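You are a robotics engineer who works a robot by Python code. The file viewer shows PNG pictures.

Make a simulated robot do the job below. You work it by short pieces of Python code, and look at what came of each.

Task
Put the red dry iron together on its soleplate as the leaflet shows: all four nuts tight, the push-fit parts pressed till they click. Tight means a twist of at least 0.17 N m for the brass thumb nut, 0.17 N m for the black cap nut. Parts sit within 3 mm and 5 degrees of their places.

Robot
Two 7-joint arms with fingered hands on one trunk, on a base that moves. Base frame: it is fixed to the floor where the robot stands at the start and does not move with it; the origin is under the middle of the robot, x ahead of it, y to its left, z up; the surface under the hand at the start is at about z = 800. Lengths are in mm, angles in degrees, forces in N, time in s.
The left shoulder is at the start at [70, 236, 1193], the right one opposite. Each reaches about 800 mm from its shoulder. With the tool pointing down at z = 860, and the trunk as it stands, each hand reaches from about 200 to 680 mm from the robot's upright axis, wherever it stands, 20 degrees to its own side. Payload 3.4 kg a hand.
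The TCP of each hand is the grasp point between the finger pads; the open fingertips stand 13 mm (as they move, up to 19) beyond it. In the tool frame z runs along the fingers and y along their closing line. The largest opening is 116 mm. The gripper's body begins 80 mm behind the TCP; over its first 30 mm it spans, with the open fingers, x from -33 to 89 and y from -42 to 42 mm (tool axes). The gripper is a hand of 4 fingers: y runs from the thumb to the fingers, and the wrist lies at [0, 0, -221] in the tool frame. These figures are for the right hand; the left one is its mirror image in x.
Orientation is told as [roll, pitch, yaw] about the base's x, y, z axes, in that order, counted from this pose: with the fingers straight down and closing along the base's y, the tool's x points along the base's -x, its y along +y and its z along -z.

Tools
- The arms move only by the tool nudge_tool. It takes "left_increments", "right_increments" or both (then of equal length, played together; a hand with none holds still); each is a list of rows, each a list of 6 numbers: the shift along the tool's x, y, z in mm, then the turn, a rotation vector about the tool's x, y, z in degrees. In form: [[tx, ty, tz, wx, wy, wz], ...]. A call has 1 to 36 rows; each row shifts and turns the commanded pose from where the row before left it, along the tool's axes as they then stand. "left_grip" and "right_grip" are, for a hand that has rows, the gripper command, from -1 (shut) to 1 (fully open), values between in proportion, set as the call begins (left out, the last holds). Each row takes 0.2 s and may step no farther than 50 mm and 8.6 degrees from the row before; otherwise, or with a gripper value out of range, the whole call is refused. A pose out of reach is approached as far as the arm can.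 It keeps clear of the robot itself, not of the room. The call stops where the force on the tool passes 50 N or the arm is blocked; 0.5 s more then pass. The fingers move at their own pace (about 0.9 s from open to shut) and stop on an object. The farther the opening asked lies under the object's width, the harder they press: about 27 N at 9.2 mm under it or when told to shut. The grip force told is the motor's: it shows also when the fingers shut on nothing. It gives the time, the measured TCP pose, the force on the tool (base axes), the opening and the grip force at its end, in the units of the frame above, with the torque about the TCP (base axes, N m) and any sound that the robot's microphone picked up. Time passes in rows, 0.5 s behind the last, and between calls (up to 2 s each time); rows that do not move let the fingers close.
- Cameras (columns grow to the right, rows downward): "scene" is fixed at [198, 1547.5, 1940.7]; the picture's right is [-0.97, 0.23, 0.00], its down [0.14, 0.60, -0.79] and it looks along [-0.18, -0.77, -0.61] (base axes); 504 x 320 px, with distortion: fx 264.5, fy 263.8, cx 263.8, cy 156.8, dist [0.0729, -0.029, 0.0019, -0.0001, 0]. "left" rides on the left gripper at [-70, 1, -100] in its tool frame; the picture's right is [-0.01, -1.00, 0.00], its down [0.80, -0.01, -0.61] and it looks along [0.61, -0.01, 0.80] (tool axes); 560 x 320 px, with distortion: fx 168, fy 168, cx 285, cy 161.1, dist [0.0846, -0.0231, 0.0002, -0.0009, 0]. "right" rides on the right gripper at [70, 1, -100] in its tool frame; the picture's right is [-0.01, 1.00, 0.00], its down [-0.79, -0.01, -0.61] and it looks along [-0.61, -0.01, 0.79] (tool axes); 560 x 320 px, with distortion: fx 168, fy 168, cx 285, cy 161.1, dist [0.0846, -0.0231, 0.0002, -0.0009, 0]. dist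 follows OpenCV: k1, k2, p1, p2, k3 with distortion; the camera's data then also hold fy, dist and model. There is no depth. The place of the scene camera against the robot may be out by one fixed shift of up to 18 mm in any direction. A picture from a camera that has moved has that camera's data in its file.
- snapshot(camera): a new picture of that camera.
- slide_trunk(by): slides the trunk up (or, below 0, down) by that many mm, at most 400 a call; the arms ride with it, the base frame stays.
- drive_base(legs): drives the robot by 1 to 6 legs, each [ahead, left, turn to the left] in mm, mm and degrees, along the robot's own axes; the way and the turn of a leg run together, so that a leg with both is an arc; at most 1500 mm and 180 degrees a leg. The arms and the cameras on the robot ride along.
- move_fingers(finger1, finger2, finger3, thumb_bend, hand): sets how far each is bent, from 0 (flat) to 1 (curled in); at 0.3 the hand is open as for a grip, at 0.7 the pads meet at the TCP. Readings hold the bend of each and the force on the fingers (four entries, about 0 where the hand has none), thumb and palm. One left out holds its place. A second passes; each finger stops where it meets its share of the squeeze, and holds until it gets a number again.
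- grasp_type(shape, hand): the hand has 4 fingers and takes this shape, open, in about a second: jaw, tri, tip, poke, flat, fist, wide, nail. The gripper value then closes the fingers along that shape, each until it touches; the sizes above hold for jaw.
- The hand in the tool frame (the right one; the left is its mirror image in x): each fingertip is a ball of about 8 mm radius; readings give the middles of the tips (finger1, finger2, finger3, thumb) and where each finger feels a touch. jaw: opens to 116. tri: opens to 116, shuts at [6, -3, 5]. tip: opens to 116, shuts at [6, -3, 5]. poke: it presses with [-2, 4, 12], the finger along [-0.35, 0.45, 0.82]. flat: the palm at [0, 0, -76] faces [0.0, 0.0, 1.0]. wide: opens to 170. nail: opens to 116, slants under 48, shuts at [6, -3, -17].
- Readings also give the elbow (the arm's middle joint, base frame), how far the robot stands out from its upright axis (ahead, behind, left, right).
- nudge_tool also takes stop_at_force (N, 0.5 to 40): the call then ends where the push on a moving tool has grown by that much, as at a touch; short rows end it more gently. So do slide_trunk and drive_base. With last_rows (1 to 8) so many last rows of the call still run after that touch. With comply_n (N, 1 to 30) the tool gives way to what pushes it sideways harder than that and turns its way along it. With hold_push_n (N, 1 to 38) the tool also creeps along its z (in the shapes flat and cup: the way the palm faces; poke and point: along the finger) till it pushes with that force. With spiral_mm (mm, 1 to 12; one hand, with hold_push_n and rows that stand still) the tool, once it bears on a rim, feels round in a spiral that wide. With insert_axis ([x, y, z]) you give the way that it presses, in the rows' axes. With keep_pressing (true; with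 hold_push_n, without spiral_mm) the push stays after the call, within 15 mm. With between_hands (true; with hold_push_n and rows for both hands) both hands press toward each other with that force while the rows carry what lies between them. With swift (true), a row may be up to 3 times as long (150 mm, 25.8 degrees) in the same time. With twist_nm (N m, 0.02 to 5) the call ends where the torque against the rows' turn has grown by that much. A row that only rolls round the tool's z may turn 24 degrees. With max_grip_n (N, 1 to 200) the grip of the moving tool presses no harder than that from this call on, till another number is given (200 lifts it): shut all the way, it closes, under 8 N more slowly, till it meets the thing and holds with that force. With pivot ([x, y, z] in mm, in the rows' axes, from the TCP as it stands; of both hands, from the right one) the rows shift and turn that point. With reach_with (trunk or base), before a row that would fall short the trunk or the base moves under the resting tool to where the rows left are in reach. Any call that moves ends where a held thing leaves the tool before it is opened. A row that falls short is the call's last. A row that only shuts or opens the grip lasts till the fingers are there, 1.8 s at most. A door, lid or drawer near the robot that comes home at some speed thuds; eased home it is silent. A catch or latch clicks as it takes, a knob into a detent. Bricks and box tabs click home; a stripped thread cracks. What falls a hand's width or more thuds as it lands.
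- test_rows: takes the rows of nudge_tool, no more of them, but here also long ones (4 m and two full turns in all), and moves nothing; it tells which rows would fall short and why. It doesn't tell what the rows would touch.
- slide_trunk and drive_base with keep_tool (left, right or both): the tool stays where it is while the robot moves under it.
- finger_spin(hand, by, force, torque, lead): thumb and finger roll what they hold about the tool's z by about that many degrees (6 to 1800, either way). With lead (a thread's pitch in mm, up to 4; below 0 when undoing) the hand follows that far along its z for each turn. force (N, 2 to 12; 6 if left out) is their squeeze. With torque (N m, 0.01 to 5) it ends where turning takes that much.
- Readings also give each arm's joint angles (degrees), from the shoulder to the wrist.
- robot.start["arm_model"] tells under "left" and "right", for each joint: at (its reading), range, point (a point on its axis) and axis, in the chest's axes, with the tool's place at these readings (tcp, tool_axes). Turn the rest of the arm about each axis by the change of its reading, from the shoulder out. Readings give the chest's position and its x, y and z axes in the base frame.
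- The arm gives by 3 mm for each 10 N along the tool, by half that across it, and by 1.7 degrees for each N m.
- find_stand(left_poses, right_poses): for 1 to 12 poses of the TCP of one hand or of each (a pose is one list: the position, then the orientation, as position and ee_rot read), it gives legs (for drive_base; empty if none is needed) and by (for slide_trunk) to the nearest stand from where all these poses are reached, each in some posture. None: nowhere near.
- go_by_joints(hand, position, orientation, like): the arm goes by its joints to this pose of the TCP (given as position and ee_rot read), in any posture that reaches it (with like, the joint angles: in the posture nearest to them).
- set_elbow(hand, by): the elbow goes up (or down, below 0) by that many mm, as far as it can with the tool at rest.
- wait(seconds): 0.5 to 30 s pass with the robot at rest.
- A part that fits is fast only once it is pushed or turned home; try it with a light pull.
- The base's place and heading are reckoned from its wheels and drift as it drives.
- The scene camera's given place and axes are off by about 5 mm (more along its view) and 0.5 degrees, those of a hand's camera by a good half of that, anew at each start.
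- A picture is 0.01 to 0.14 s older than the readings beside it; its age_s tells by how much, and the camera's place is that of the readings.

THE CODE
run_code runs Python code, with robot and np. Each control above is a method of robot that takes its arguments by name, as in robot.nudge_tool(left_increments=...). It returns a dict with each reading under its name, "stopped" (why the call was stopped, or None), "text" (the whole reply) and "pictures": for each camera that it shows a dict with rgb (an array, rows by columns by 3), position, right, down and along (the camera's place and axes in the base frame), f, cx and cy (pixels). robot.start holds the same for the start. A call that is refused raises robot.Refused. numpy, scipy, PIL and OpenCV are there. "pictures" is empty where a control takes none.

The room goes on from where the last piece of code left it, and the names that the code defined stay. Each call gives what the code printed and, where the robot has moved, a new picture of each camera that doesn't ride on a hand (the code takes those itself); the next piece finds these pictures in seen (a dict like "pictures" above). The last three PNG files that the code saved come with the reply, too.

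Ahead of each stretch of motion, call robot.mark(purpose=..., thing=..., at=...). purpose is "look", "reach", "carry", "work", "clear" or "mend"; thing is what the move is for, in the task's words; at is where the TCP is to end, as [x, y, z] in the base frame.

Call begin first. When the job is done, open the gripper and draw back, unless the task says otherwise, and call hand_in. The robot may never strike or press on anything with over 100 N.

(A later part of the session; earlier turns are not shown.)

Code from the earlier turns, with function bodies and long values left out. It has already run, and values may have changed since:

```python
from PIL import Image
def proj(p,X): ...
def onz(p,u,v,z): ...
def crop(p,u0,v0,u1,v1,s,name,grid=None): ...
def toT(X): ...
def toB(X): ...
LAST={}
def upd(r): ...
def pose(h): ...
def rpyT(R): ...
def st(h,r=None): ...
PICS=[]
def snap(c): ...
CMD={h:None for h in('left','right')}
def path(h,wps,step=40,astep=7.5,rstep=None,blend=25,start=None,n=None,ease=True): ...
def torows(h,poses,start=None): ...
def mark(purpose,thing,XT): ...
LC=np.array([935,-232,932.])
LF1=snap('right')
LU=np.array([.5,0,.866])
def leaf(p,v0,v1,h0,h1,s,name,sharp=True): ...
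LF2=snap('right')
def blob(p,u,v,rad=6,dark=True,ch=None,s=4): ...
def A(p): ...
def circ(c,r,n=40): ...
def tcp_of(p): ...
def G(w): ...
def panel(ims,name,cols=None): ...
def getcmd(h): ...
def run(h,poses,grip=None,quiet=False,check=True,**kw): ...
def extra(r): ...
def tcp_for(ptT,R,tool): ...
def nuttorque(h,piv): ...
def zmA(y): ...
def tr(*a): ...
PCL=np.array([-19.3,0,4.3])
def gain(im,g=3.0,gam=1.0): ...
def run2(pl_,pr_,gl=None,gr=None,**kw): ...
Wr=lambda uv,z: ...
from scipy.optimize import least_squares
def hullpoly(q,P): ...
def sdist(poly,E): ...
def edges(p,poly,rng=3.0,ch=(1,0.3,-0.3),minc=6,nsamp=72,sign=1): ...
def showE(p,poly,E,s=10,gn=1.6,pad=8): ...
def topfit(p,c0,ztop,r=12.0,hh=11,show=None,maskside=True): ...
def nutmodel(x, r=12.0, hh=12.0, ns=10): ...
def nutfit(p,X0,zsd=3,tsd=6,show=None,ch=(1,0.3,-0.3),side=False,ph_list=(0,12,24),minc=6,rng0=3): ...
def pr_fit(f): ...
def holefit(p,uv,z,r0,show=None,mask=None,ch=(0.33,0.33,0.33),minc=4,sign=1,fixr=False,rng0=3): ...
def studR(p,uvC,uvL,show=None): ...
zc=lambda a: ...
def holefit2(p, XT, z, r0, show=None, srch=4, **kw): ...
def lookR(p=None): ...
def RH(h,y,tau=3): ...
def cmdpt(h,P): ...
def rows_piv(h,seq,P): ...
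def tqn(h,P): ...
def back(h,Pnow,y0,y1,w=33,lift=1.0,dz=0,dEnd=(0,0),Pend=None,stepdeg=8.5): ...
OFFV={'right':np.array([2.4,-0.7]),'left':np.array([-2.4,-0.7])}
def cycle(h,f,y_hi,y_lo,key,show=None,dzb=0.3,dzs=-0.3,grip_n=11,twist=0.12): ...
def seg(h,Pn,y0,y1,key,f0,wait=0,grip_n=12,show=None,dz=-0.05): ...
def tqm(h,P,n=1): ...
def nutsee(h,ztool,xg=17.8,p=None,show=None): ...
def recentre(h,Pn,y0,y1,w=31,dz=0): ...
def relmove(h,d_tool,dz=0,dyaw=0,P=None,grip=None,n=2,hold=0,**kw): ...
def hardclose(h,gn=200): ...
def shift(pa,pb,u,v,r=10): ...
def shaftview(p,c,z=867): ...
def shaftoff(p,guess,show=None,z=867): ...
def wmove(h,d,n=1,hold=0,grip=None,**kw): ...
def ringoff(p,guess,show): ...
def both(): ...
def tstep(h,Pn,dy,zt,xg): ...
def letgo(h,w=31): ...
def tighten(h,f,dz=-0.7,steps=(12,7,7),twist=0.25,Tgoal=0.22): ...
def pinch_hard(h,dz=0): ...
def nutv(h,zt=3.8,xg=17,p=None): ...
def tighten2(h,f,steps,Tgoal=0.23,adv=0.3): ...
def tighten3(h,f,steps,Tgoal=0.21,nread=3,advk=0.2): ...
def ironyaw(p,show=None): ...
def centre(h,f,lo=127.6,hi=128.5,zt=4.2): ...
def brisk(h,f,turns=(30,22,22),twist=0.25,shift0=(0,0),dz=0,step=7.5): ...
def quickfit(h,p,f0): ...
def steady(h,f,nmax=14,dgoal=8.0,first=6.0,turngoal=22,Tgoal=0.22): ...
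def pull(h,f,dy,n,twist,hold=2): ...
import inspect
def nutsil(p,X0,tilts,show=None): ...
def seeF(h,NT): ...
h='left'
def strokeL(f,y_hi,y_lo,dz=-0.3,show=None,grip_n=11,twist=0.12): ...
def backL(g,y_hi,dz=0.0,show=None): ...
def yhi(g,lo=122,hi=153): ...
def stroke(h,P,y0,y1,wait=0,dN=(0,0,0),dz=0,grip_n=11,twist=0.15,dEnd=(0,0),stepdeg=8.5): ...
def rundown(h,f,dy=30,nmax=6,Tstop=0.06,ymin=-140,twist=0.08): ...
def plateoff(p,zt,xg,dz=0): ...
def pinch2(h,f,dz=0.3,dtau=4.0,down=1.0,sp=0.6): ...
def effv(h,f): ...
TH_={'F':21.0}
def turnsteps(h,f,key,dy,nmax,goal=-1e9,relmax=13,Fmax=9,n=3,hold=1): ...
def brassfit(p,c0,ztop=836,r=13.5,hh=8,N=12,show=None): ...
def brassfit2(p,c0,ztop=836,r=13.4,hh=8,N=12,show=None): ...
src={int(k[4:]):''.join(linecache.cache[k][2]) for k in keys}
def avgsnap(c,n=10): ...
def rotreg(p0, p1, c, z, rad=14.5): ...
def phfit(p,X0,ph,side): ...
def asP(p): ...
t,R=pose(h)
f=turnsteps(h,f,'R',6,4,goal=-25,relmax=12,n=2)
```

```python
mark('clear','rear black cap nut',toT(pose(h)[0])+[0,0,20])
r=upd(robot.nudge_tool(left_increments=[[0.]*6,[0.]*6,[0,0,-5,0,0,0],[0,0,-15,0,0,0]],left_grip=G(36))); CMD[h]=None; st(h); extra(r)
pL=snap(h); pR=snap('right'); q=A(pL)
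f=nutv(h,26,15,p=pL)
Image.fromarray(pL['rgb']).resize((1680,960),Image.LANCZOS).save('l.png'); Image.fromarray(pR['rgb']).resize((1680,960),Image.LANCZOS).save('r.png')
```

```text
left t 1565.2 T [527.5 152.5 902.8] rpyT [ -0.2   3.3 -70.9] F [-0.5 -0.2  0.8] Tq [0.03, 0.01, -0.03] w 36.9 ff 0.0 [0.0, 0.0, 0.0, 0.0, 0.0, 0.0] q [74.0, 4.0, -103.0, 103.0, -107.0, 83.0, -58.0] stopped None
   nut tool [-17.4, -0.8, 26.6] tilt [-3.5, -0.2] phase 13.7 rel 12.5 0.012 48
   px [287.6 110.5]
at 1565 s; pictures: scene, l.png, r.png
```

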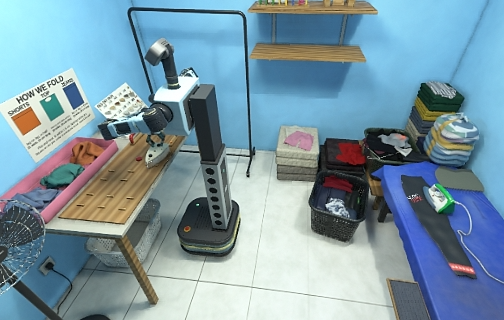

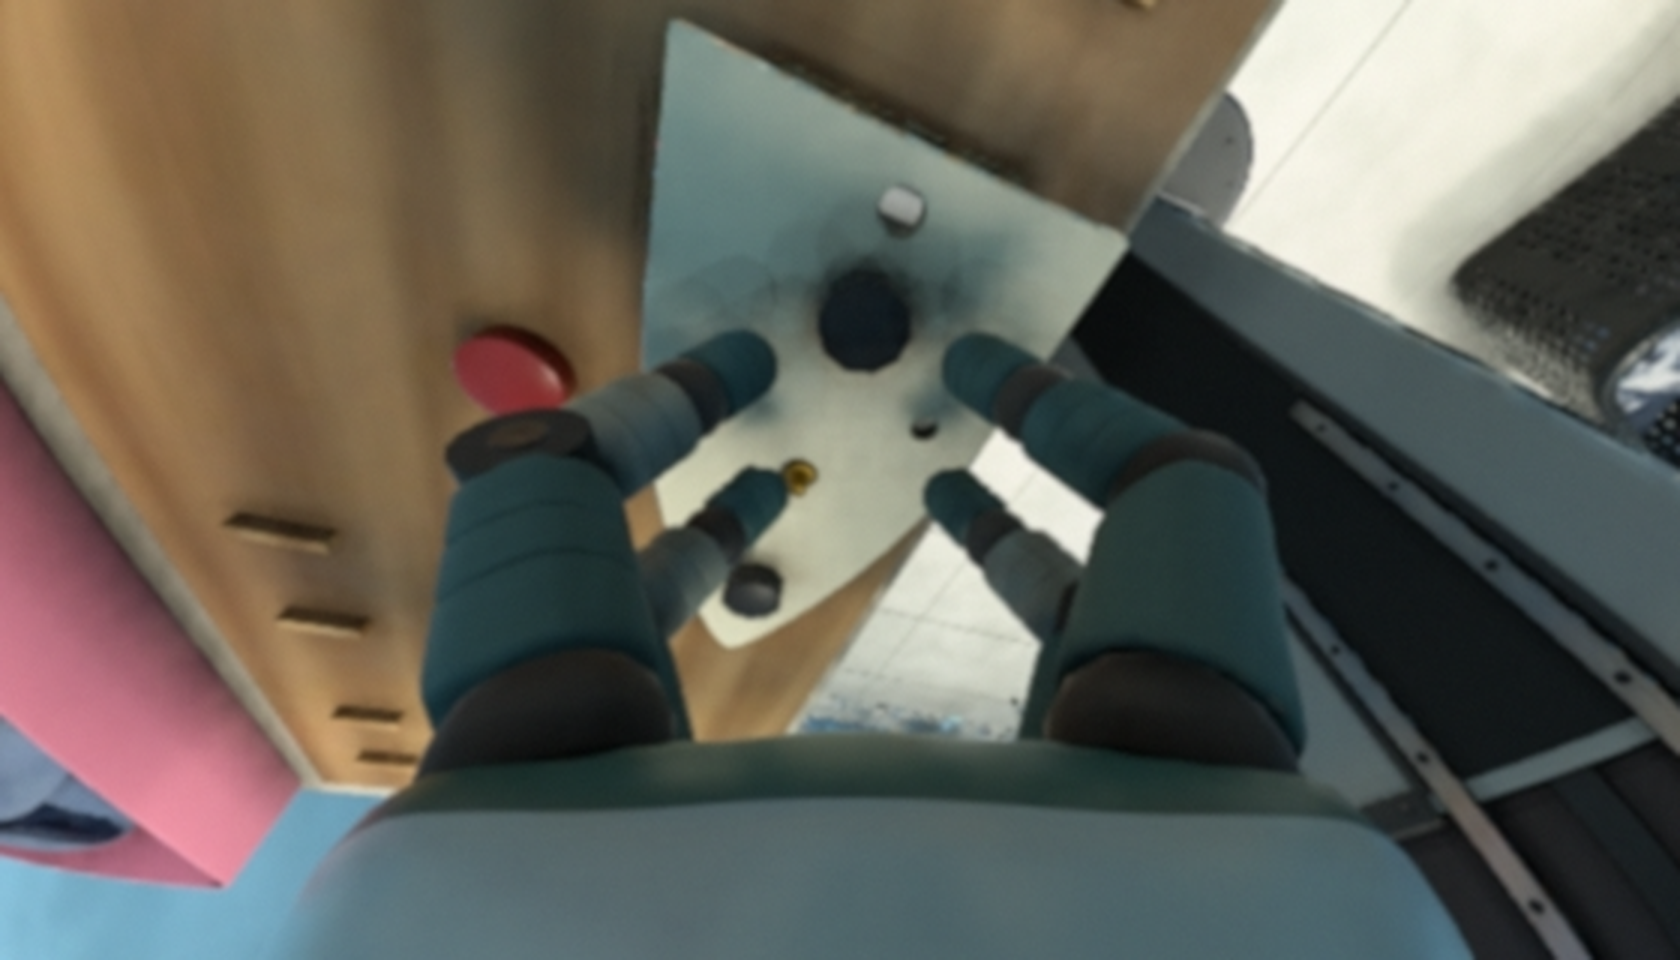

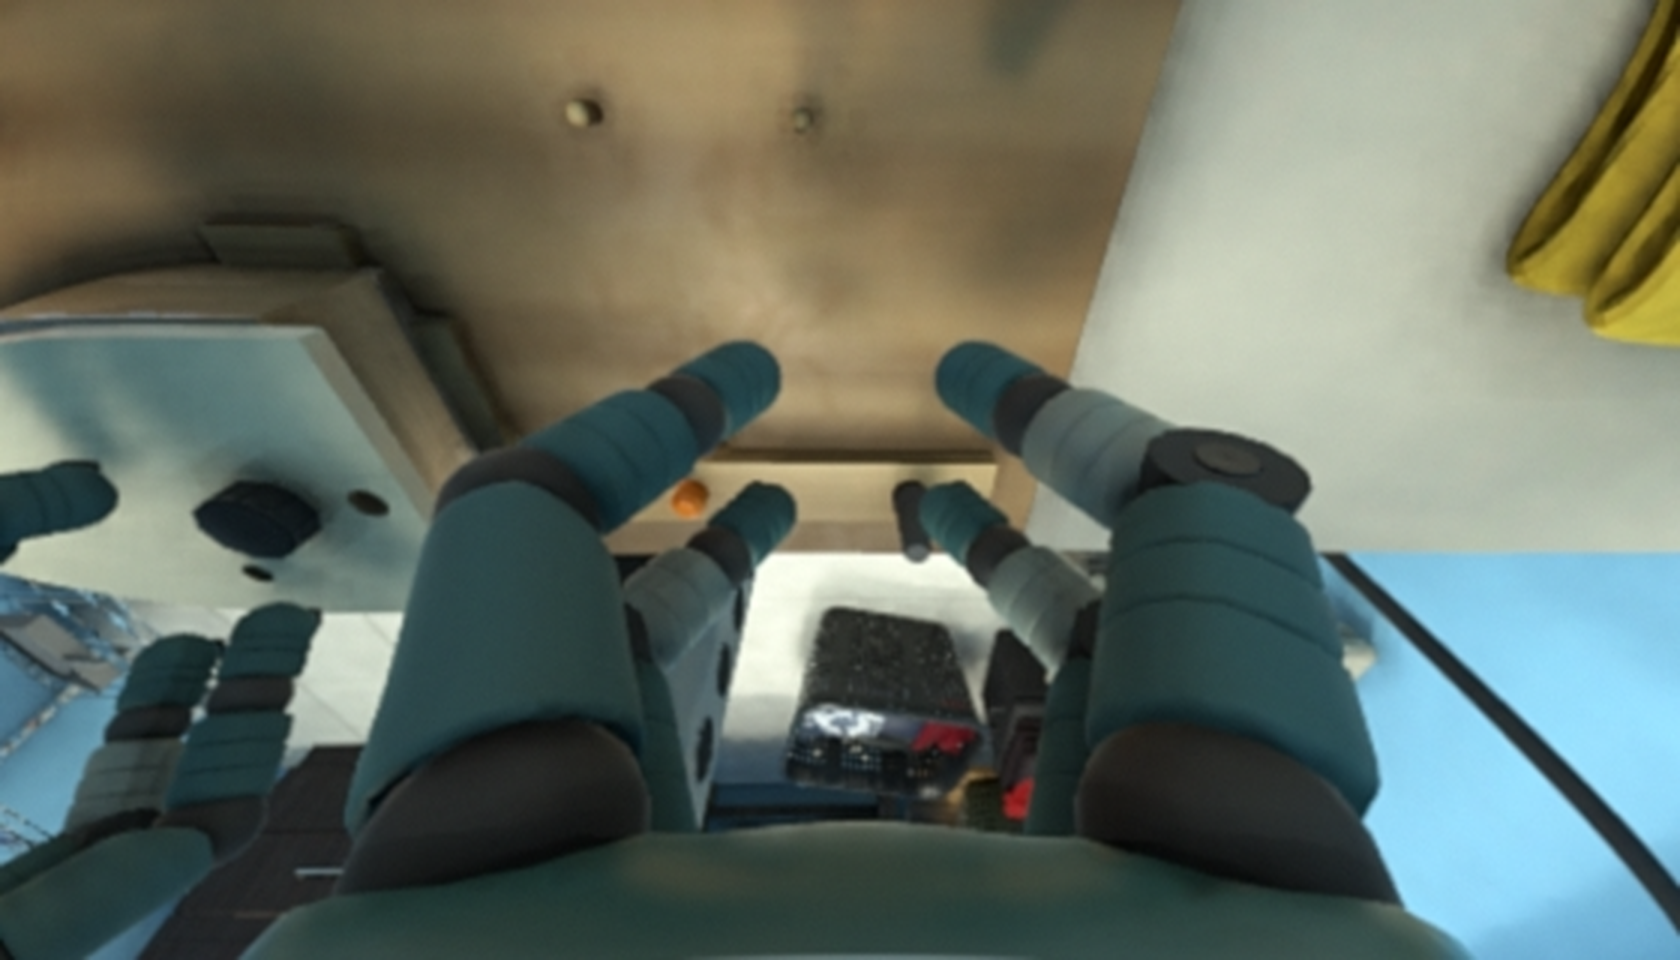

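```python
for i,s in src.items():
    for l in s.split('\n'):
        if 'leaf(' in l and not l.startswith('def'): print(i,l[:260])
print(LC,LU)
c=[]
for p in PICS:
    if p.get('cam') in('left','right'):
        X=toB(LC+np.array([0,0,0])+60*LU); q=A(p); uv=proj(q,X); d=np.linalg.norm(np.array(q['position'])-X)
        if not np.isnan(uv).any() and 0<uv[0]<560 and 0<uv[1]<320 and d<330: c.append((round(d),p['id'],np.round(uv).tolist()))
print(sorted(c)[:20])
```

```text
9 leaf(LF1,-240,-20,-50,50,7,'a.png')
9 leaf(LF1,-240,-20,30,130,7,'b.png')
9 leaf(LF1,-330,-20,-150,-40,5,'c.png')
10 leaf(LF2,-450,-220,-50,50,7,'a.png')
10 leaf(LF2,-450,-220,30,160,7,'b.png')
[ 935. -232.  932.] [0.5 0.  0.9]
[(194, 3, [388.0, 171.0]), (215, 2, [186.0, 217.0])]
at 1565 s; pictures: none, as the robot has not moved
```

```python
leaf(LF1,-330,-20,-150,-30,6,'a.png'); leaf(LF2,-450,-200,-150,-30,7,'b.png')
Image.fromarray(LF2['rgb']).resize((1960,1120),Image.LANCZOS).save('c.png')
```

```text
at 1565 s; pictures: a.png, b.png, c.png
```

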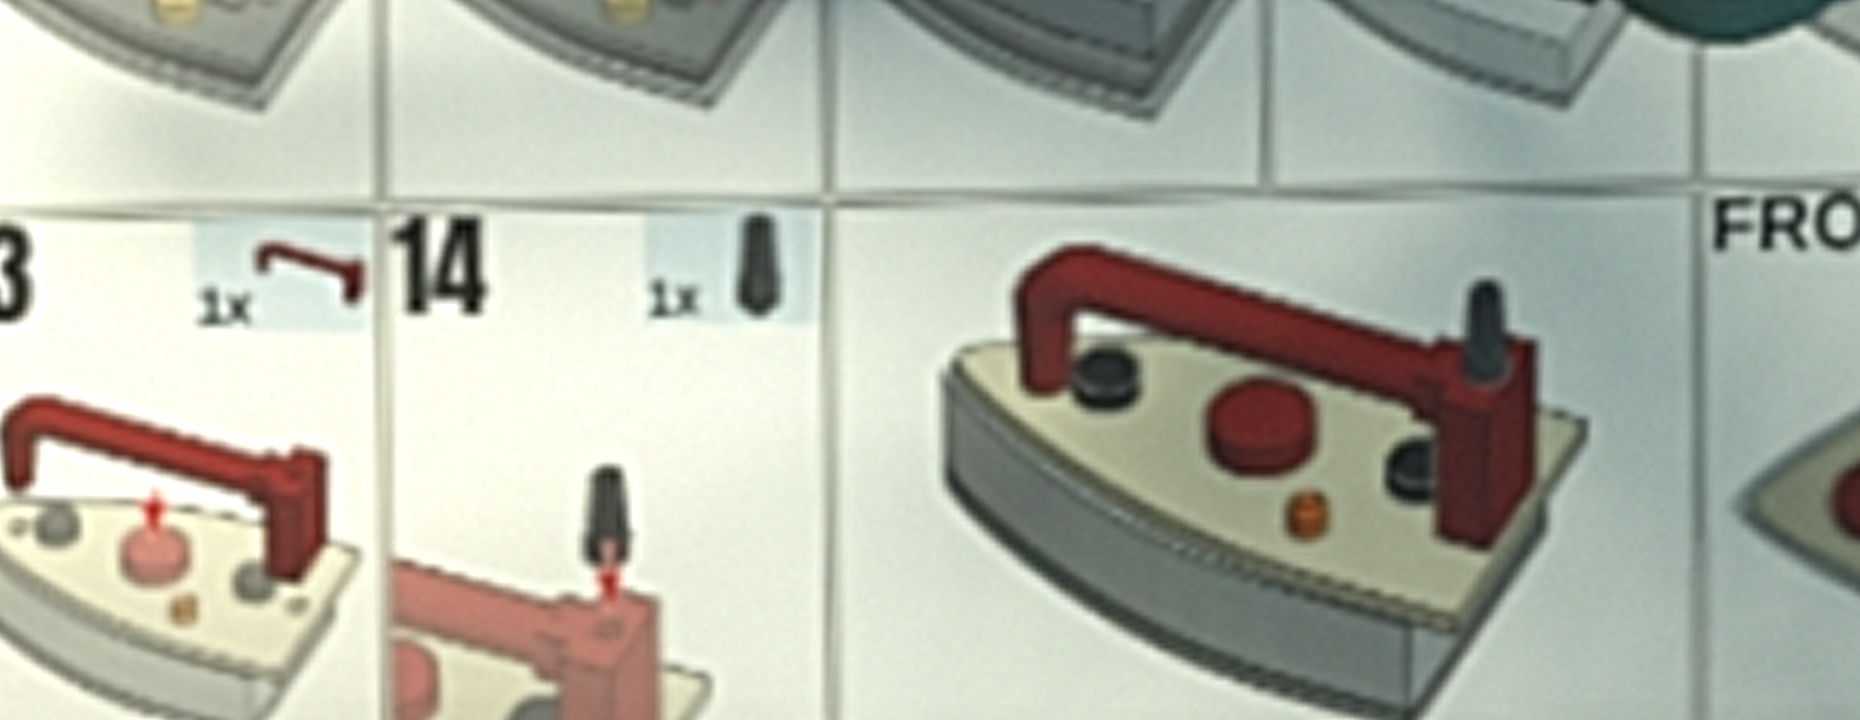

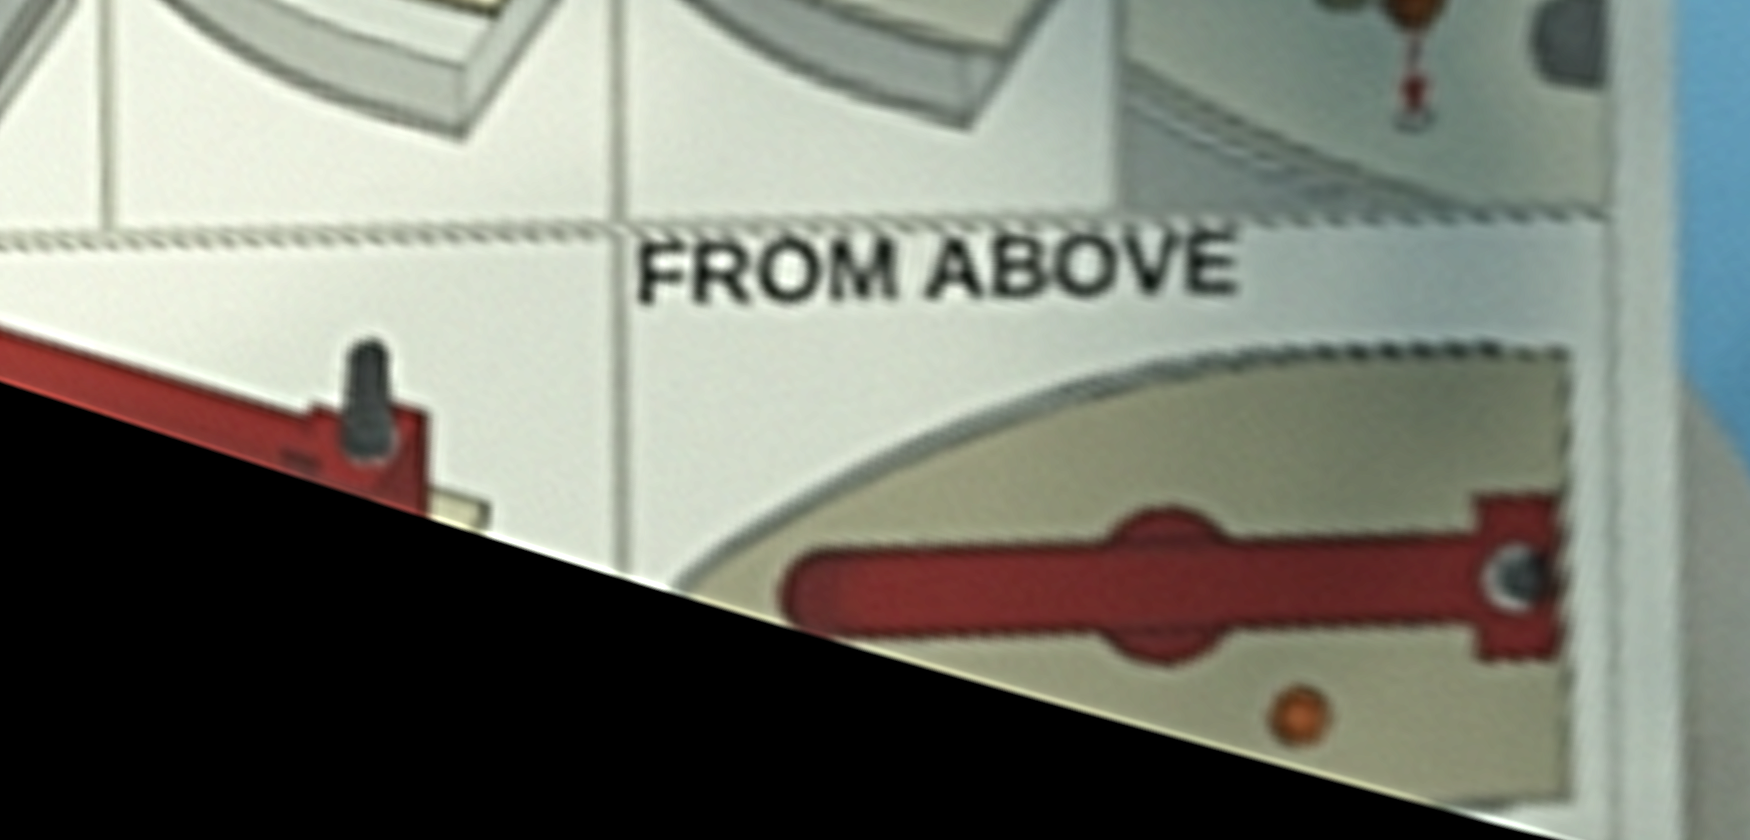

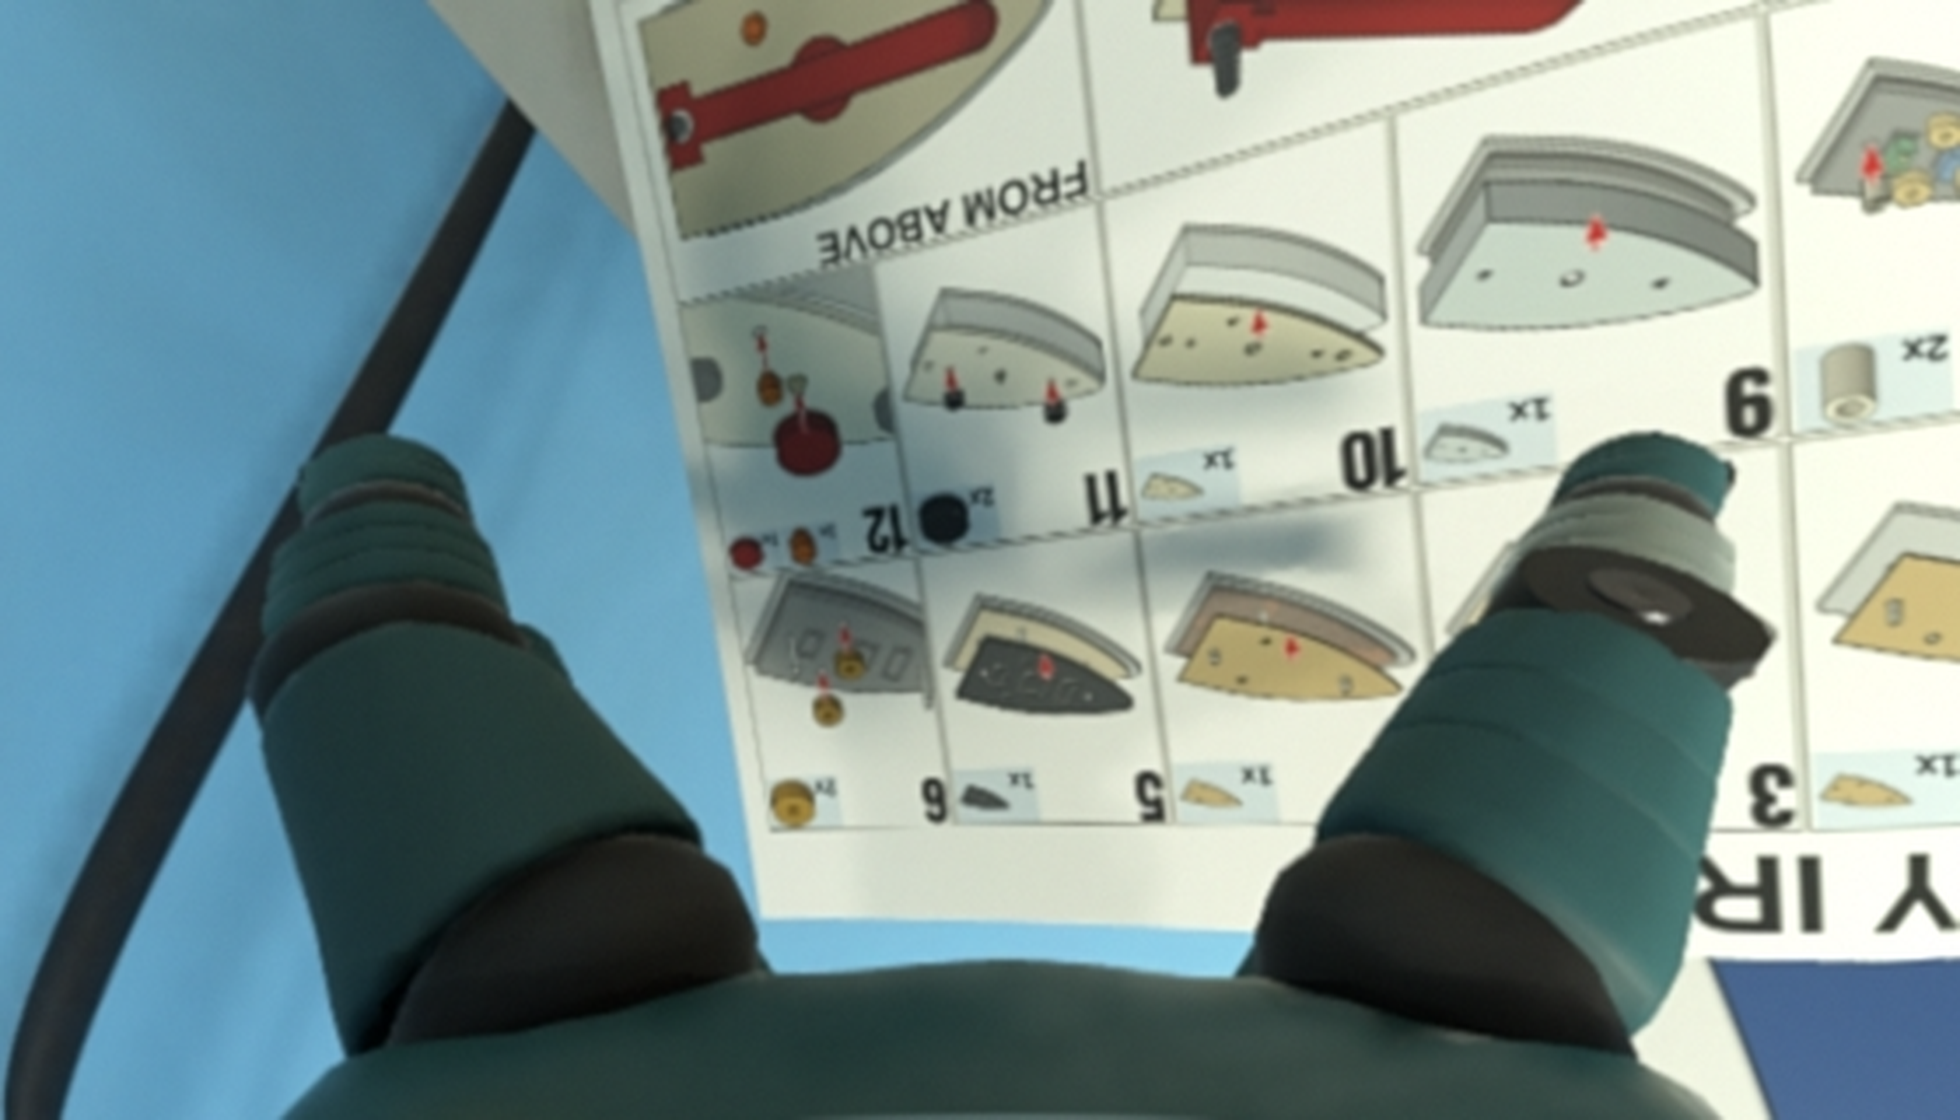

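```python
def cylpts(c,r,z0,z1,n=36): return np.r_[circ([c[0],c[1],z0],r,n+1)[:-1],circ([c[0],c[1],z1],r,n+1)[:-1]]
def multifit(ps,x0,model,ch,sign=-1,prior=None,show=None,minc=4,masks=None,shift_sd=1.0,rng=(4,3,2,1.6)):
    # x0 = shared shape and place; every picture gets its own small shift in u, v
    n=len(x0); x=np.r_[x0,np.zeros(2*len(ps))]; qs=[A(p) for p in ps]
    poly=lambda x,k:hullpoly(qs[k],model(x[:n])+np.r_[x[n+2*k:n+2*k+2],0])
    for rg in rng:
        Es=[]
        for k,p in enumerate(ps):
            E,W=edges(p,poly(x,k),rng=rg,ch=ch,minc=minc,nsamp=64,sign=sign)
            if masks and masks[k] is not None and len(E): E=E[masks[k](E)]
            Es.append(E)
        x=least_squares(lambda x:np.concatenate([sdist(poly(x,k),Es[k]) for k in range(len(ps)) if len(Es[k])]+[x[n:]*0.3/shift_sd]+([prior(x[:n])] if prior else [])),x,loss='cauchy',f_scale=0.3).x
    if show is not None:
        for k,p in enumerate(ps): show.append(showE(p,poly(x,k),Es[k],gn=1.2,pad=4))
    return x[:n],x[n:].reshape(-1,2)
ids=[p['id'] for p in PICS[725:]]; print([(i,PICS[i]['cam']) for i in ids[-14:]])
pH=[p for p in PICS if p['cam']=='left' and abs(rpyT(tcp_of(p)[1])[2]+58.8)<1 and tcp_of(p)[0][2]>895][-1]; print(pH['id'])
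print('dial',toT(onz(A(pH),143,97,824)),toT(onz(A(pL),170,124,824)))
print('lamp',tr((A(PICS[714]),299.6,110),(A(pR),229.5,167.5)) if False else [toT(onz(A(PICS[714]),299.6,110,z)) for z in (830,835,840)],[toT(onz(A(pR),229.5,167.5,z)) for z in (830,835,840)])
panel([crop(PICS[714],282,90,318,126,12,None,5),crop(pR,215,152,245,182,14.4,None,5),crop(pH,112,65,178,125,7,None,5),crop(pL,142,98,200,150,8,None,5)],'P.png')
```

```text
[(742, 'left'), (743, 'left'), (744, 'left'), (745, 'left'), (746, 'right'), (747, 'left'), (748, 'left'), (749, 'left'), (750, 'left'), (751, 'left'), (752, 'left'), (753, 'left'), (754, 'left'), (755, 'right')]
747
dial [642.5 223.1 824. ] [642.4 220.8 824. ]
lamp [array([495.1,  24.8, 830. ]), array([497. ,  25.2, 835. ]), array([498.9,  25.6, 840. ])] [array([496.6,  26.3, 830. ]), array([500.7,  24.1, 835. ]), array([504.9,  21.9, 840. ])]
at 1565 s; pictures: P.png
```

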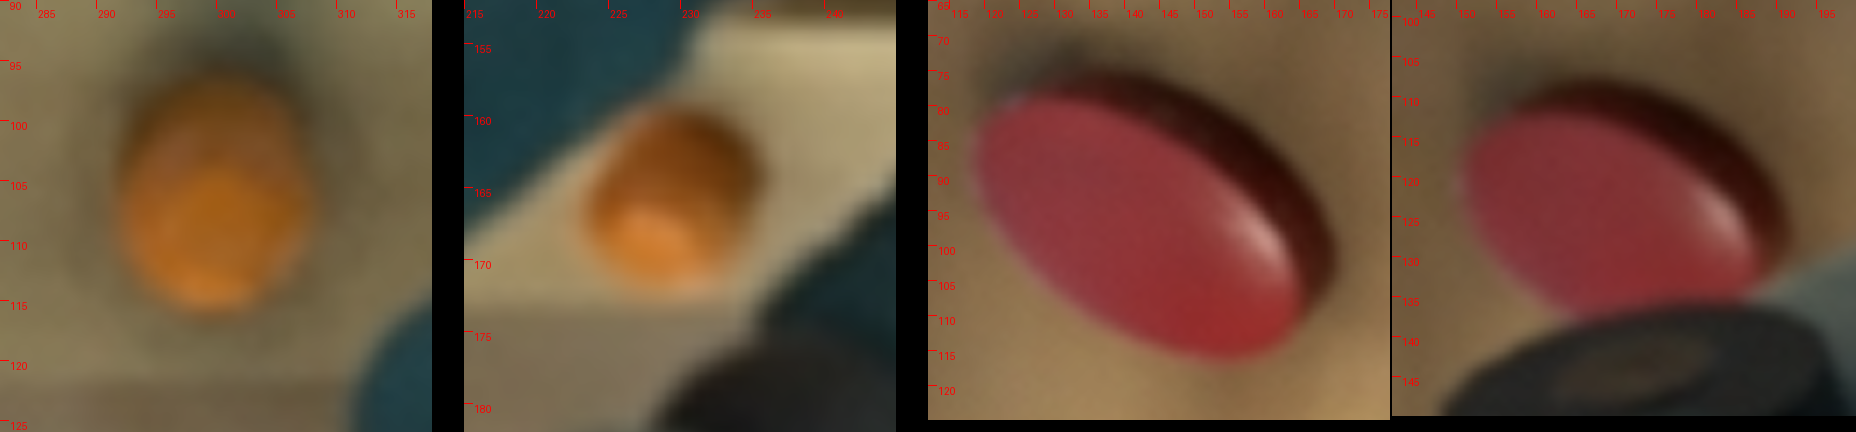

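```python
def lampm(x): return np.r_[cylpts(x[:2],x[2],x[3],x[3]+x[4]),circ([x[0],x[1],x[3]+x[4]+x[5]],x[6],37)[:-1]]
ims=[]
x,sh=multifit([PICS[714],pR],np.array([496,25,7.5,822,8,3,4.8]),lampm,(1,-0.3,-0.7),show=ims,prior=lambda x:np.r_[(x[5]-3)*0.3,(x[6]-4.8)*0.3,(x[4]-8)*0.1]); print(x,sh)
def dialm(x): return cylpts(x[:2],x[2],x[3],x[3]+x[4],48)
x2,sh=multifit([pH,pL],np.array([642.5,222,19,812,12]),dialm,(1,-1.6,0.3),show=ims,masks=[None,lambda E:E[:,1]<133],prior=lambda x:np.r_[(x[3]-812)*0.5]); print(x2,sh)
panel(ims,'P.png')
ims=[]
for i in (562,555,268,258):
    p=PICS[i]; q=A(p); a=p['rgb'].astype(float); uv=proj(q,toB([498,22,828])); c=blob(p,*uv,22,dark=False,ch=(1,-0.3,-0.7)); X=toT(onz(q,*c,828))
    try:
        xx,sh=multifit([p],np.r_[X[:2],7.5,822,8,3,4.8],lampm,(1,-0.3,-0.7),show=ims,prior=lambda x:np.r_[(x[3]-822)*1.0,(x[5]-3)*0.1,(x[6]-4.8)*0.1],shift_sd=0.1); print(i,xx)
    except Exception as e: print(i,e)
panel(ims,'P2.png')
```

```text
[499.2  25.5   6.9 826.4   7.9   2.7   4.5] [[-0.5 -0.6]
 [ 0.5  0.7]]
Traceback (most recent call last):
  File "code520", line 12, in multifit
    x=least_squares(lambda x:np.concatenate([sdist(poly(x,k),Es[k]) for k in range(len(ps)) if len(Es[k])]+[x[n:]*0.3/shift_sd]+([prior(x[:n])] if prior else [])),x,loss='cauchy',f_scale=0.3).x
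      ~~~~~~~~~~~~~^^^^^^^^^^^^^^^^^^^^^^^^^^^^^^^^^^^^^^^^^^^^^^^^^^^^^^^^^^^^^^^^^^^^^^^^^^^^^^^^^^^^^^^^^^^^^^^^^^^^^^^^^^^^^^^^^^^^^^^^^^^^^^^^^^^^^^^^^^^^^^^^^^^^^^^^^^^^^^^^^^^^^^^^^^^^
  File "code520", line 12, in <lambda>
    x=least_squares(lambda x:np.concatenate([sdist(poly(x,k),Es[k]) for k in range(len(ps)) if len(Es[k])]+[x[n:]*0.3/shift_sd]+([prior(x[:n])] if prior else [])),x,loss='cauchy',f_scale=0.3).x
                                                   ~~~~^^^^^
  File "code520", line 5, in <lambda>
    poly=lambda x,k:hullpoly(qs[k],model(x[:n])+np.r_[x[n+2*k:n+2*k+2],0])
                    ~~~~~~~~^^^^^^^^^^^^^^^^^^^^^^^^^^^^^^^^^^^^^^^^^^^^^^
  File "code318", line 8, in hullpoly
    w=proj(q,toB(P)); H=ConvexHull(w); return w[H.vertices]
                        ~~~~~~~~~~^^^
ValueError: Points cannot contain NaN
at 1565 s; pictures: none, as the robot has not moved
```

```python
s_=inspect.getsource(multifit).replace("x,loss='cauchy',f_scale=0.3).x","x,loss='cauchy',f_scale=0.3,bounds=(np.r_[x0,np.zeros(2*len(ps))]-bnd,np.r_[x0,np.zeros(2*len(ps))]+bnd)).x").replace("shift_sd=1.0,","shift_sd=1.0,bnd=7.0,")
exec(s_)
ims=[]
x,sh=multifit([PICS[714],pR],np.array([499,25.5,7,826,8,3,4.5]),lampm,(1,-0.3,-0.7),show=ims,prior=lambda x:np.r_[(x[5]-3)*0.3,(x[6]-4.5)*0.3,(x[4]-8)*0.1]); print(x,sh); LAMP=x.copy()
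x2,sh=multifit([pH,pL],np.array([642.5,222,19,812,12]),dialm,(1,-1.6,0.3),show=ims,masks=[None,lambda E:E[:,1]<133],prior=lambda x:np.r_[(x[3]-812)*0.5]); print(x2,sh)
panel(ims,'P.png')
```

```text
[499.3  25.6   6.8 826.7   7.9   2.7   4.2] [[-0.5 -0.7]
 [ 0.5  0.7]]
[643.1 226.4  18.4 812.   11.5] [[-0.2  0.1]
 [ 0.2 -0.1]]
at 1565 s; pictures: P.png
```

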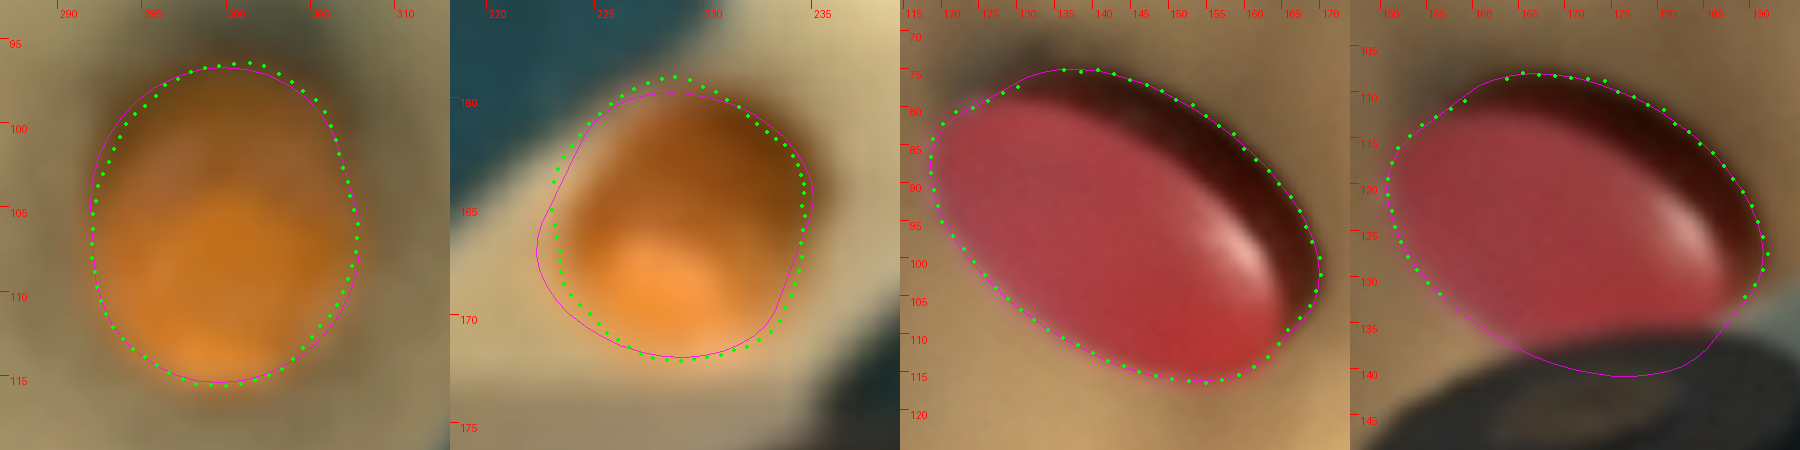

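```python
PVr_=np.array([18.1,1.1,4.5]); PD=np.array([1.3,0.8,4.5])
RL_=RH('left',20,0); RR_=RH('right',180,3)
XL=tcp_for([643,226.3,845],RL_,PD); XR=tcp_for([499.2,25.5,853],RR_,PVr_)
pl_=path('left',[([560,180,912],RH('left',-45,1),30),([630,220,890],RH('left',10,0),30),(XL,RL_,20)])
pr_=path('right',[([510,5,895],RH('right',180,2),25),(XR+[0,0,15],RR_,20),(XR,RR_,12)])
print(len(pl_),len(pr_)); pr_=path('right',[([510,5,895],RH('right',180,2),25),(XR+[0,0,15],RR_,20),(XR,RR_,12)],n=len(pl_)-2)
mark('reach','orange lamp (right hand); red dial (left hand)',XR)
r=run2(pl_,pr_,gl=G(38),gr=G(26))
pL=snap('left'); pR=snap('right')
ims=[]
x,sh=multifit([pR],LAMP,lampm,(1,-0.3,-0.7),show=ims,prior=lambda x:np.r_[(x[2]-6.9)*1,(x[3]-826)*0.3,(x[5]-2.8)*0.5,(x[6]-4.4)*0.5,(x[4]-8)*0.3],shift_sd=0.05); print(x)
x3,sh=multifit([PICS[714],pR],LAMP,lampm,(1,-0.3,-0.7),prior=lambda x:np.r_[(x[5]-2.8)*0.3,(x[6]-4.4)*0.3,(x[4]-8)*0.1],shift_sd=1.5); print(x3,sh)
ims.append(crop(pR,245,75,325,155,5.6,None,5)); ims.append(crop(pL,225,85,345,205,3.75,None,10)); panel(ims,'P.png')
t,R=pose('right'); print(toT(t+R@PVr_))
```

```text
14 8
left t 1568.5 T [644.6 226.1 850.3] rpyT [ 0.3 -0.1 19.8] F [-0.5  0.2  0.2] Tq [-0.02, -0.03, -0.01] w 36.8 ff 0.0 [0.1, 0.0, 0.1, 0.0, 0.1, 0.0] q [65.0, 18.0, -96.0, 91.0, -115.0, 77.0, 7.0] stopped None
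right t 1568.5 T [481.1  27.5 859.3] rpyT [   0.    -2.9 -179.9] F [-0.3 -0.2 -0.2] Tq [0.03, -0.01, 0.0] w 25.5 ff 0.1 [0.0, 0.0, 0.0, 0.1, 0.0, 0.0] q [47.0, 63.0, -93.0, 137.0, -131.0, 78.0, -11.0] stopped None
[499.6  24.2   6.5 825.9  10.4   2.8   4.4]
[498.5  24.4   6.7 824.1   9.8   2.8   4.4] [[-0.2  0.3]
 [ 0.2 -0.3]]
[498.9  26.4 853.9]
at 1568 s; pictures: scene, P.png
```

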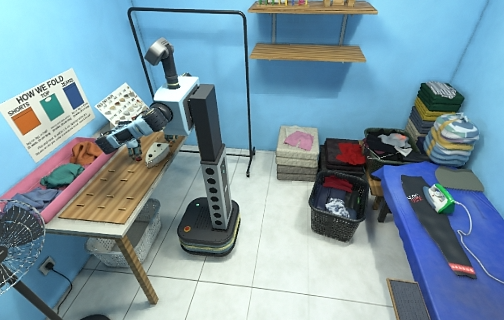

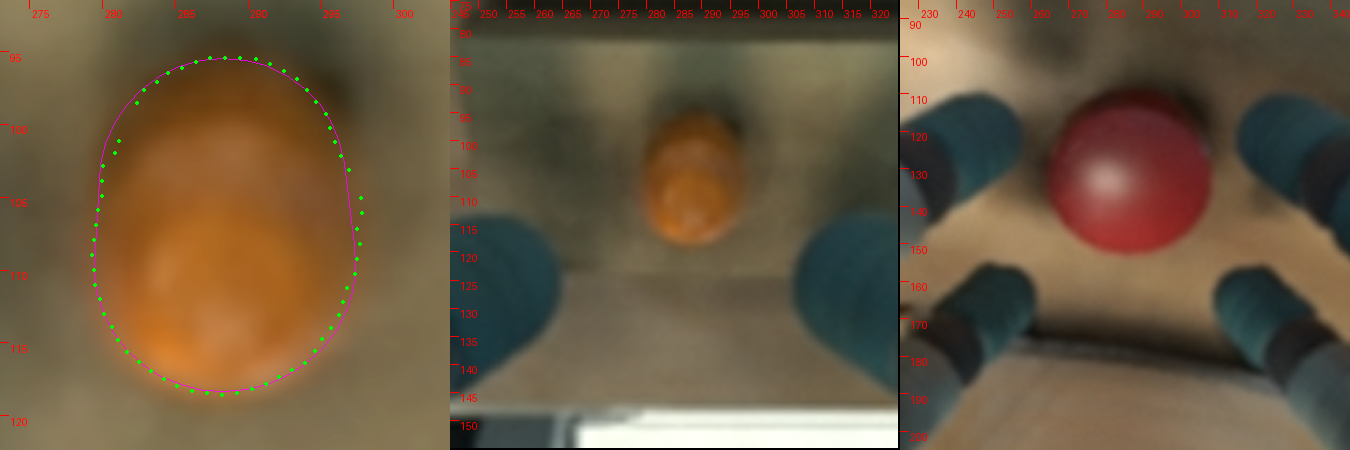

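```python
h='right'
pc,Rc=getcmd(h); print(toT(pc-pose(h)[0])); d=toB([0.0,-1.8,0])
poses=[(pc+d*0.7+[0,0,-7],Rc),(pc+d+[0,0,-13],Rc),(pc+d+[0,0,-16.5],Rc)]
mark('reach','orange lamp',toT(pc)+[0,-1.8,-20])
r=upd(robot.nudge_tool(right_increments=torows(h,poses+[(pc+d+[0,0,-z],Rc) for z in (18.5,20,21.5,23)],start=(pc,Rc)),stop_at_force=2.0)); CMD[h]=None; st(h); extra(r)
def lampsee(p,X0,show,zsd=0.3,z0=None):
    z0=X0[2] if z0 is None else z0
    x,sh=multifit([p],np.r_[X0[:2],6.7,X0[2],9.5,2.8,4.4],lampm,(1,-0.3,-0.7),show=show,prior=lambda x:np.r_[(x[2]-6.7)*0.6,(x[3]-z0)/zsd,(x[5]-2.8)*0.5,(x[6]-4.4)*0.5,(x[4]-9.5)*0.5],shift_sd=0.05,rng=(3,2.5,2,1.6))
    t,R=tcp_of(p); b=R.T@(toB([x[0],x[1],x[3]])-t); m=R.T@(toB([x[0],x[1],x[3]+8.3])-t); print('lamp',x.round(1),'tool base',b.round(1),'at pinch height',m.round(1)); return x,m
pR=snap(h); ims=[]; t,R=pose(h); zt=toT(t+R@PVr_)[2]; print(zt)
x,m=lampsee(pR,np.array([499,24.5,zt-8.5]),ims); ims.append(crop(pR,245,85,325,165,5.6,None,5)); panel(ims,'P.png')
```

```text
[ 0.3 -0.6 -0.2]
right t 1570.7 T [480.5  26.5 839.3] rpyT [   0.    -2.9 -179.9] F [ 0.4 -0.6 -0.3] Tq [0.02, 0.01, 0.01] w 25.5 ff 0.0 [0.0, 0.0, 0.0, 0.0, 0.0, 0.0] q [45.0, 62.0, -94.0, 134.0, -134.0, 76.0, -12.0] stopped stopped in row 7 (right hand): the force on the tool changed by as much as was asked; the commanded pose now lies on the row's line, as far along as the tool got
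833.8900306772827
lamp [500.1  25.4   6.5 825.4   9.8   2.8   4.4] tool base [21.   0.5 11.9] at pinch height [20.6  0.4  3.6]
at 1571 s; pictures: scene, P.png
```

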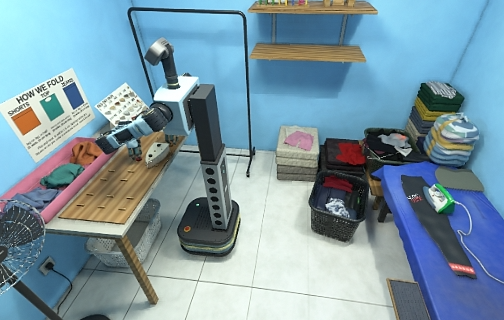

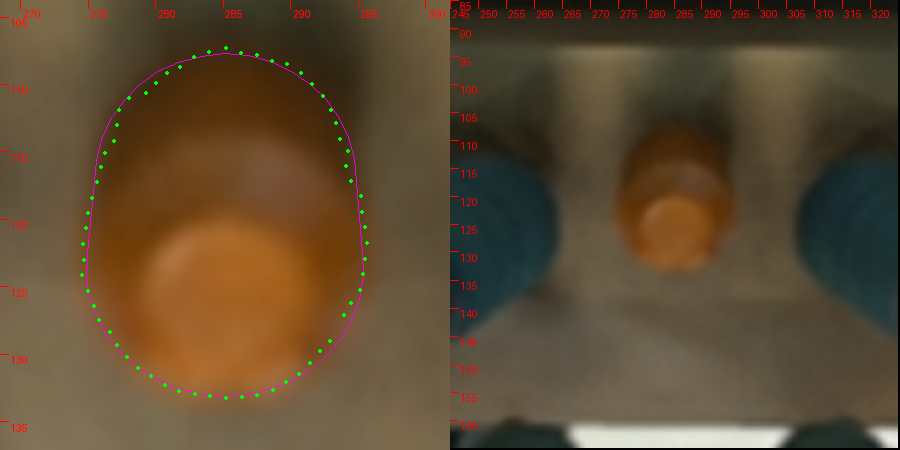

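```python
relmove(h,[2.2,0],dz=0.1,n=2,hold=0)
pR=snap(h); ims=[]; t,R=pose(h); zt=toT(t+R@PVr_)[2]
x,m=lampsee(pR,np.array([500.1,25.4,zt-8.5]),ims)
if abs(m[0]-18.1)<1.0:
    r=upd(robot.nudge_tool(right_increments=[[0]*6]*5,right_grip=-1,max_grip_n=8)); CMD[h]=None; st(h); extra(r)
    pR=snap(h); print(LAST['right_fingertips'],LAST['right_touch'])
ims.append(gain(crop(pR,245,85,325,165,5.6,None,5),1.5,0.85)); panel(ims,'P.png')
```

```text
right t 1571.5 T [482.9  25.2 839.4] rpyT [   0.    -2.9 -179.9] F [ 0.2 -0.9 -0.9] Tq [-0.0, -0.02, -0.01] w 25.5 ff 0.1 [0.1, 0.0, 0.1, 0.1, 0.0, 0.1] q [46.0, 62.0, -94.0, 134.0, -133.0, 76.0, -12.0] stopped None
lamp [499.4  25.1   6.8 825.5   9.1   2.8   4.4] tool base [18.8  0.5 13.7] at pinch height [18.4  0.5  5.4]
right t 1573.2 T [482.7  25.5 839.5] rpyT [   0.    -2.9 -179.9] F [ 0.   0.4 -0.1] Tq [0.01, 0.04, 0.03] w 6.5 ff 7.6 [7.0, 0.0, 0.0, 0.1, 7.6, 0.0] q [46.0, 62.0, -94.0, 134.0, -134.0, 76.0, -12.0] stopped None
[[18.7, 14.8, 4.1], [-18.9, 6.5, 3.1], [-18.9, -5.6, 3.2], [18.5, -10.9, 4.0]] [[18.7, 8.4, 6.3], None, None, [18.4, -6.6, 5.4]]
at 1573 s; pictures: scene, P.png
```

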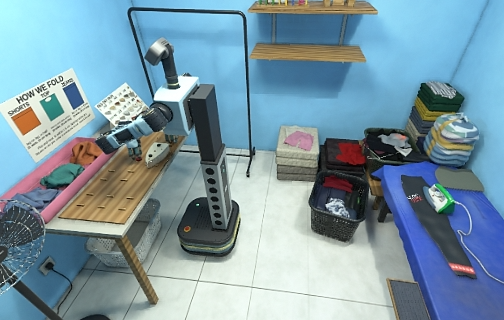

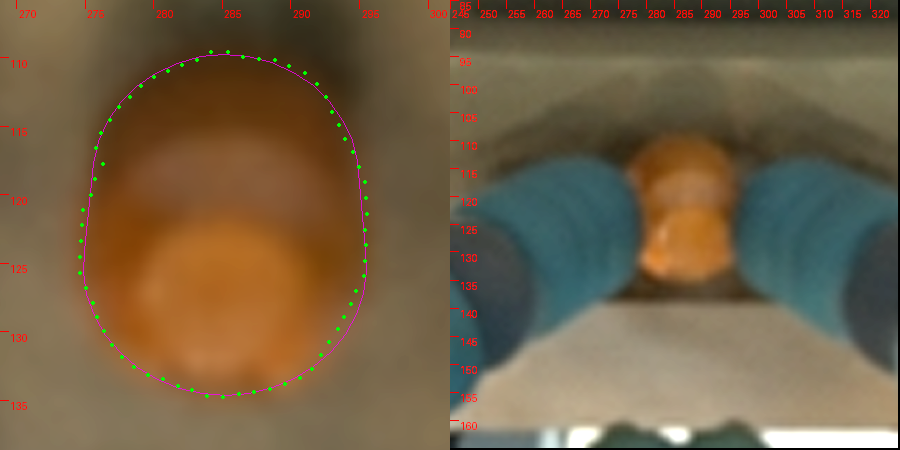

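```python
pA=pR
mark('carry','orange lamp',toT(pose(h)[0])+[0,0,4])
r=wmove(h,[0,0,4],n=2,hold=2); pR=snap(h); print(LAST['right_fingertips'],LAST['right_touch'])
panel([gain(crop(p,260,100,312,145,9,None,5),1.5,0.85) for p in (pA,pR)],'P.png')
```

```text
right t 1574.1 T [482.7  25.8 843. ] rpyT [   0.    -2.9 -179.9] F [ 0.   0.  -0.8] Tq [-0.01, 0.02, 0.02] w 6.5 ff 8.1 [6.6, 0.1, 0.0, 0.0, 7.0, 0.0] q [46.0, 62.0, -94.0, 134.0, -133.0, 76.0, -12.0] stopped None
[[18.7, 14.8, 4.1], [-18.9, 6.5, 3.1], [-18.9, -5.6, 3.2], [18.5, -10.9, 4.0]] [[19.1, 9.0, 5.2], None, None, [18.5, -4.9, 5.2]]
at 1574 s; pictures: scene, P.png
```

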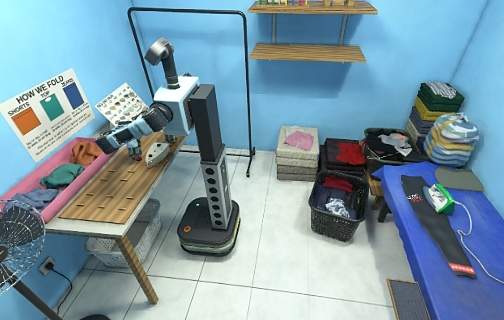

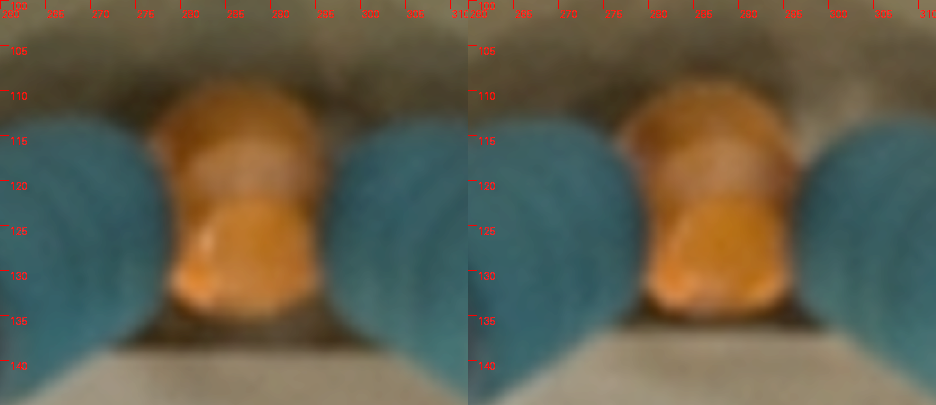

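```python
t,R=pose(h); N0_=toT(t+R@PVr_); RR_=RH(h,180,3)
W=[(tcp_for(x,RR_,PVr_),RR_,s) for x,s in ((N0_+[0,0,12],8),([512,40,880],22),([515,75,902],25),([502,140,908],35),([498.5,166,907],25))]
ps=path(h,W); print(len(ps))
mark('carry','orange lamp',W[-1][0])
r=run(h,ps); pR=snap(h); print(LAST['right_fingertips'],LAST['right_touch'])
panel([gain(crop(pA,260,90,312,145,9,None,5),1.5,0.85),gain(crop(pR,260,90,312,145,9,None,5),1.1,0.9)],'P.png'); Image.fromarray(pR['rgb']).resize((1680,960),Image.LANCZOS).save('r.png')
```

```text
9
right t 1576.2 T [493.  102.5 908.4] rpyT [  -0.1   -2.9 -179.9] F [-0.8 -0.8  0.2] Tq [0.03, 0.0, -0.01] w 0.0 ff 2.2 [0.0, 0.1, 0.0, 0.1, 0.0, 0.1] q [52.0, 46.0, -87.0, 136.0, -124.0, 92.0, -1.0] stopped stopped in row 9 (right hand): the held thing left the tool; the commanded pose is now the measured one
[[19.2, 8.8, 5.5], [-19.0, 6.9, 5.4], [-19.1, -7.0, 6.2], [18.8, -6.1, 5.3]] [[19.1, 9.0, 5.2], None, None, [18.5, -4.9, 5.2]]
at 1576 s; pictures: scene, P.png, r.png
```

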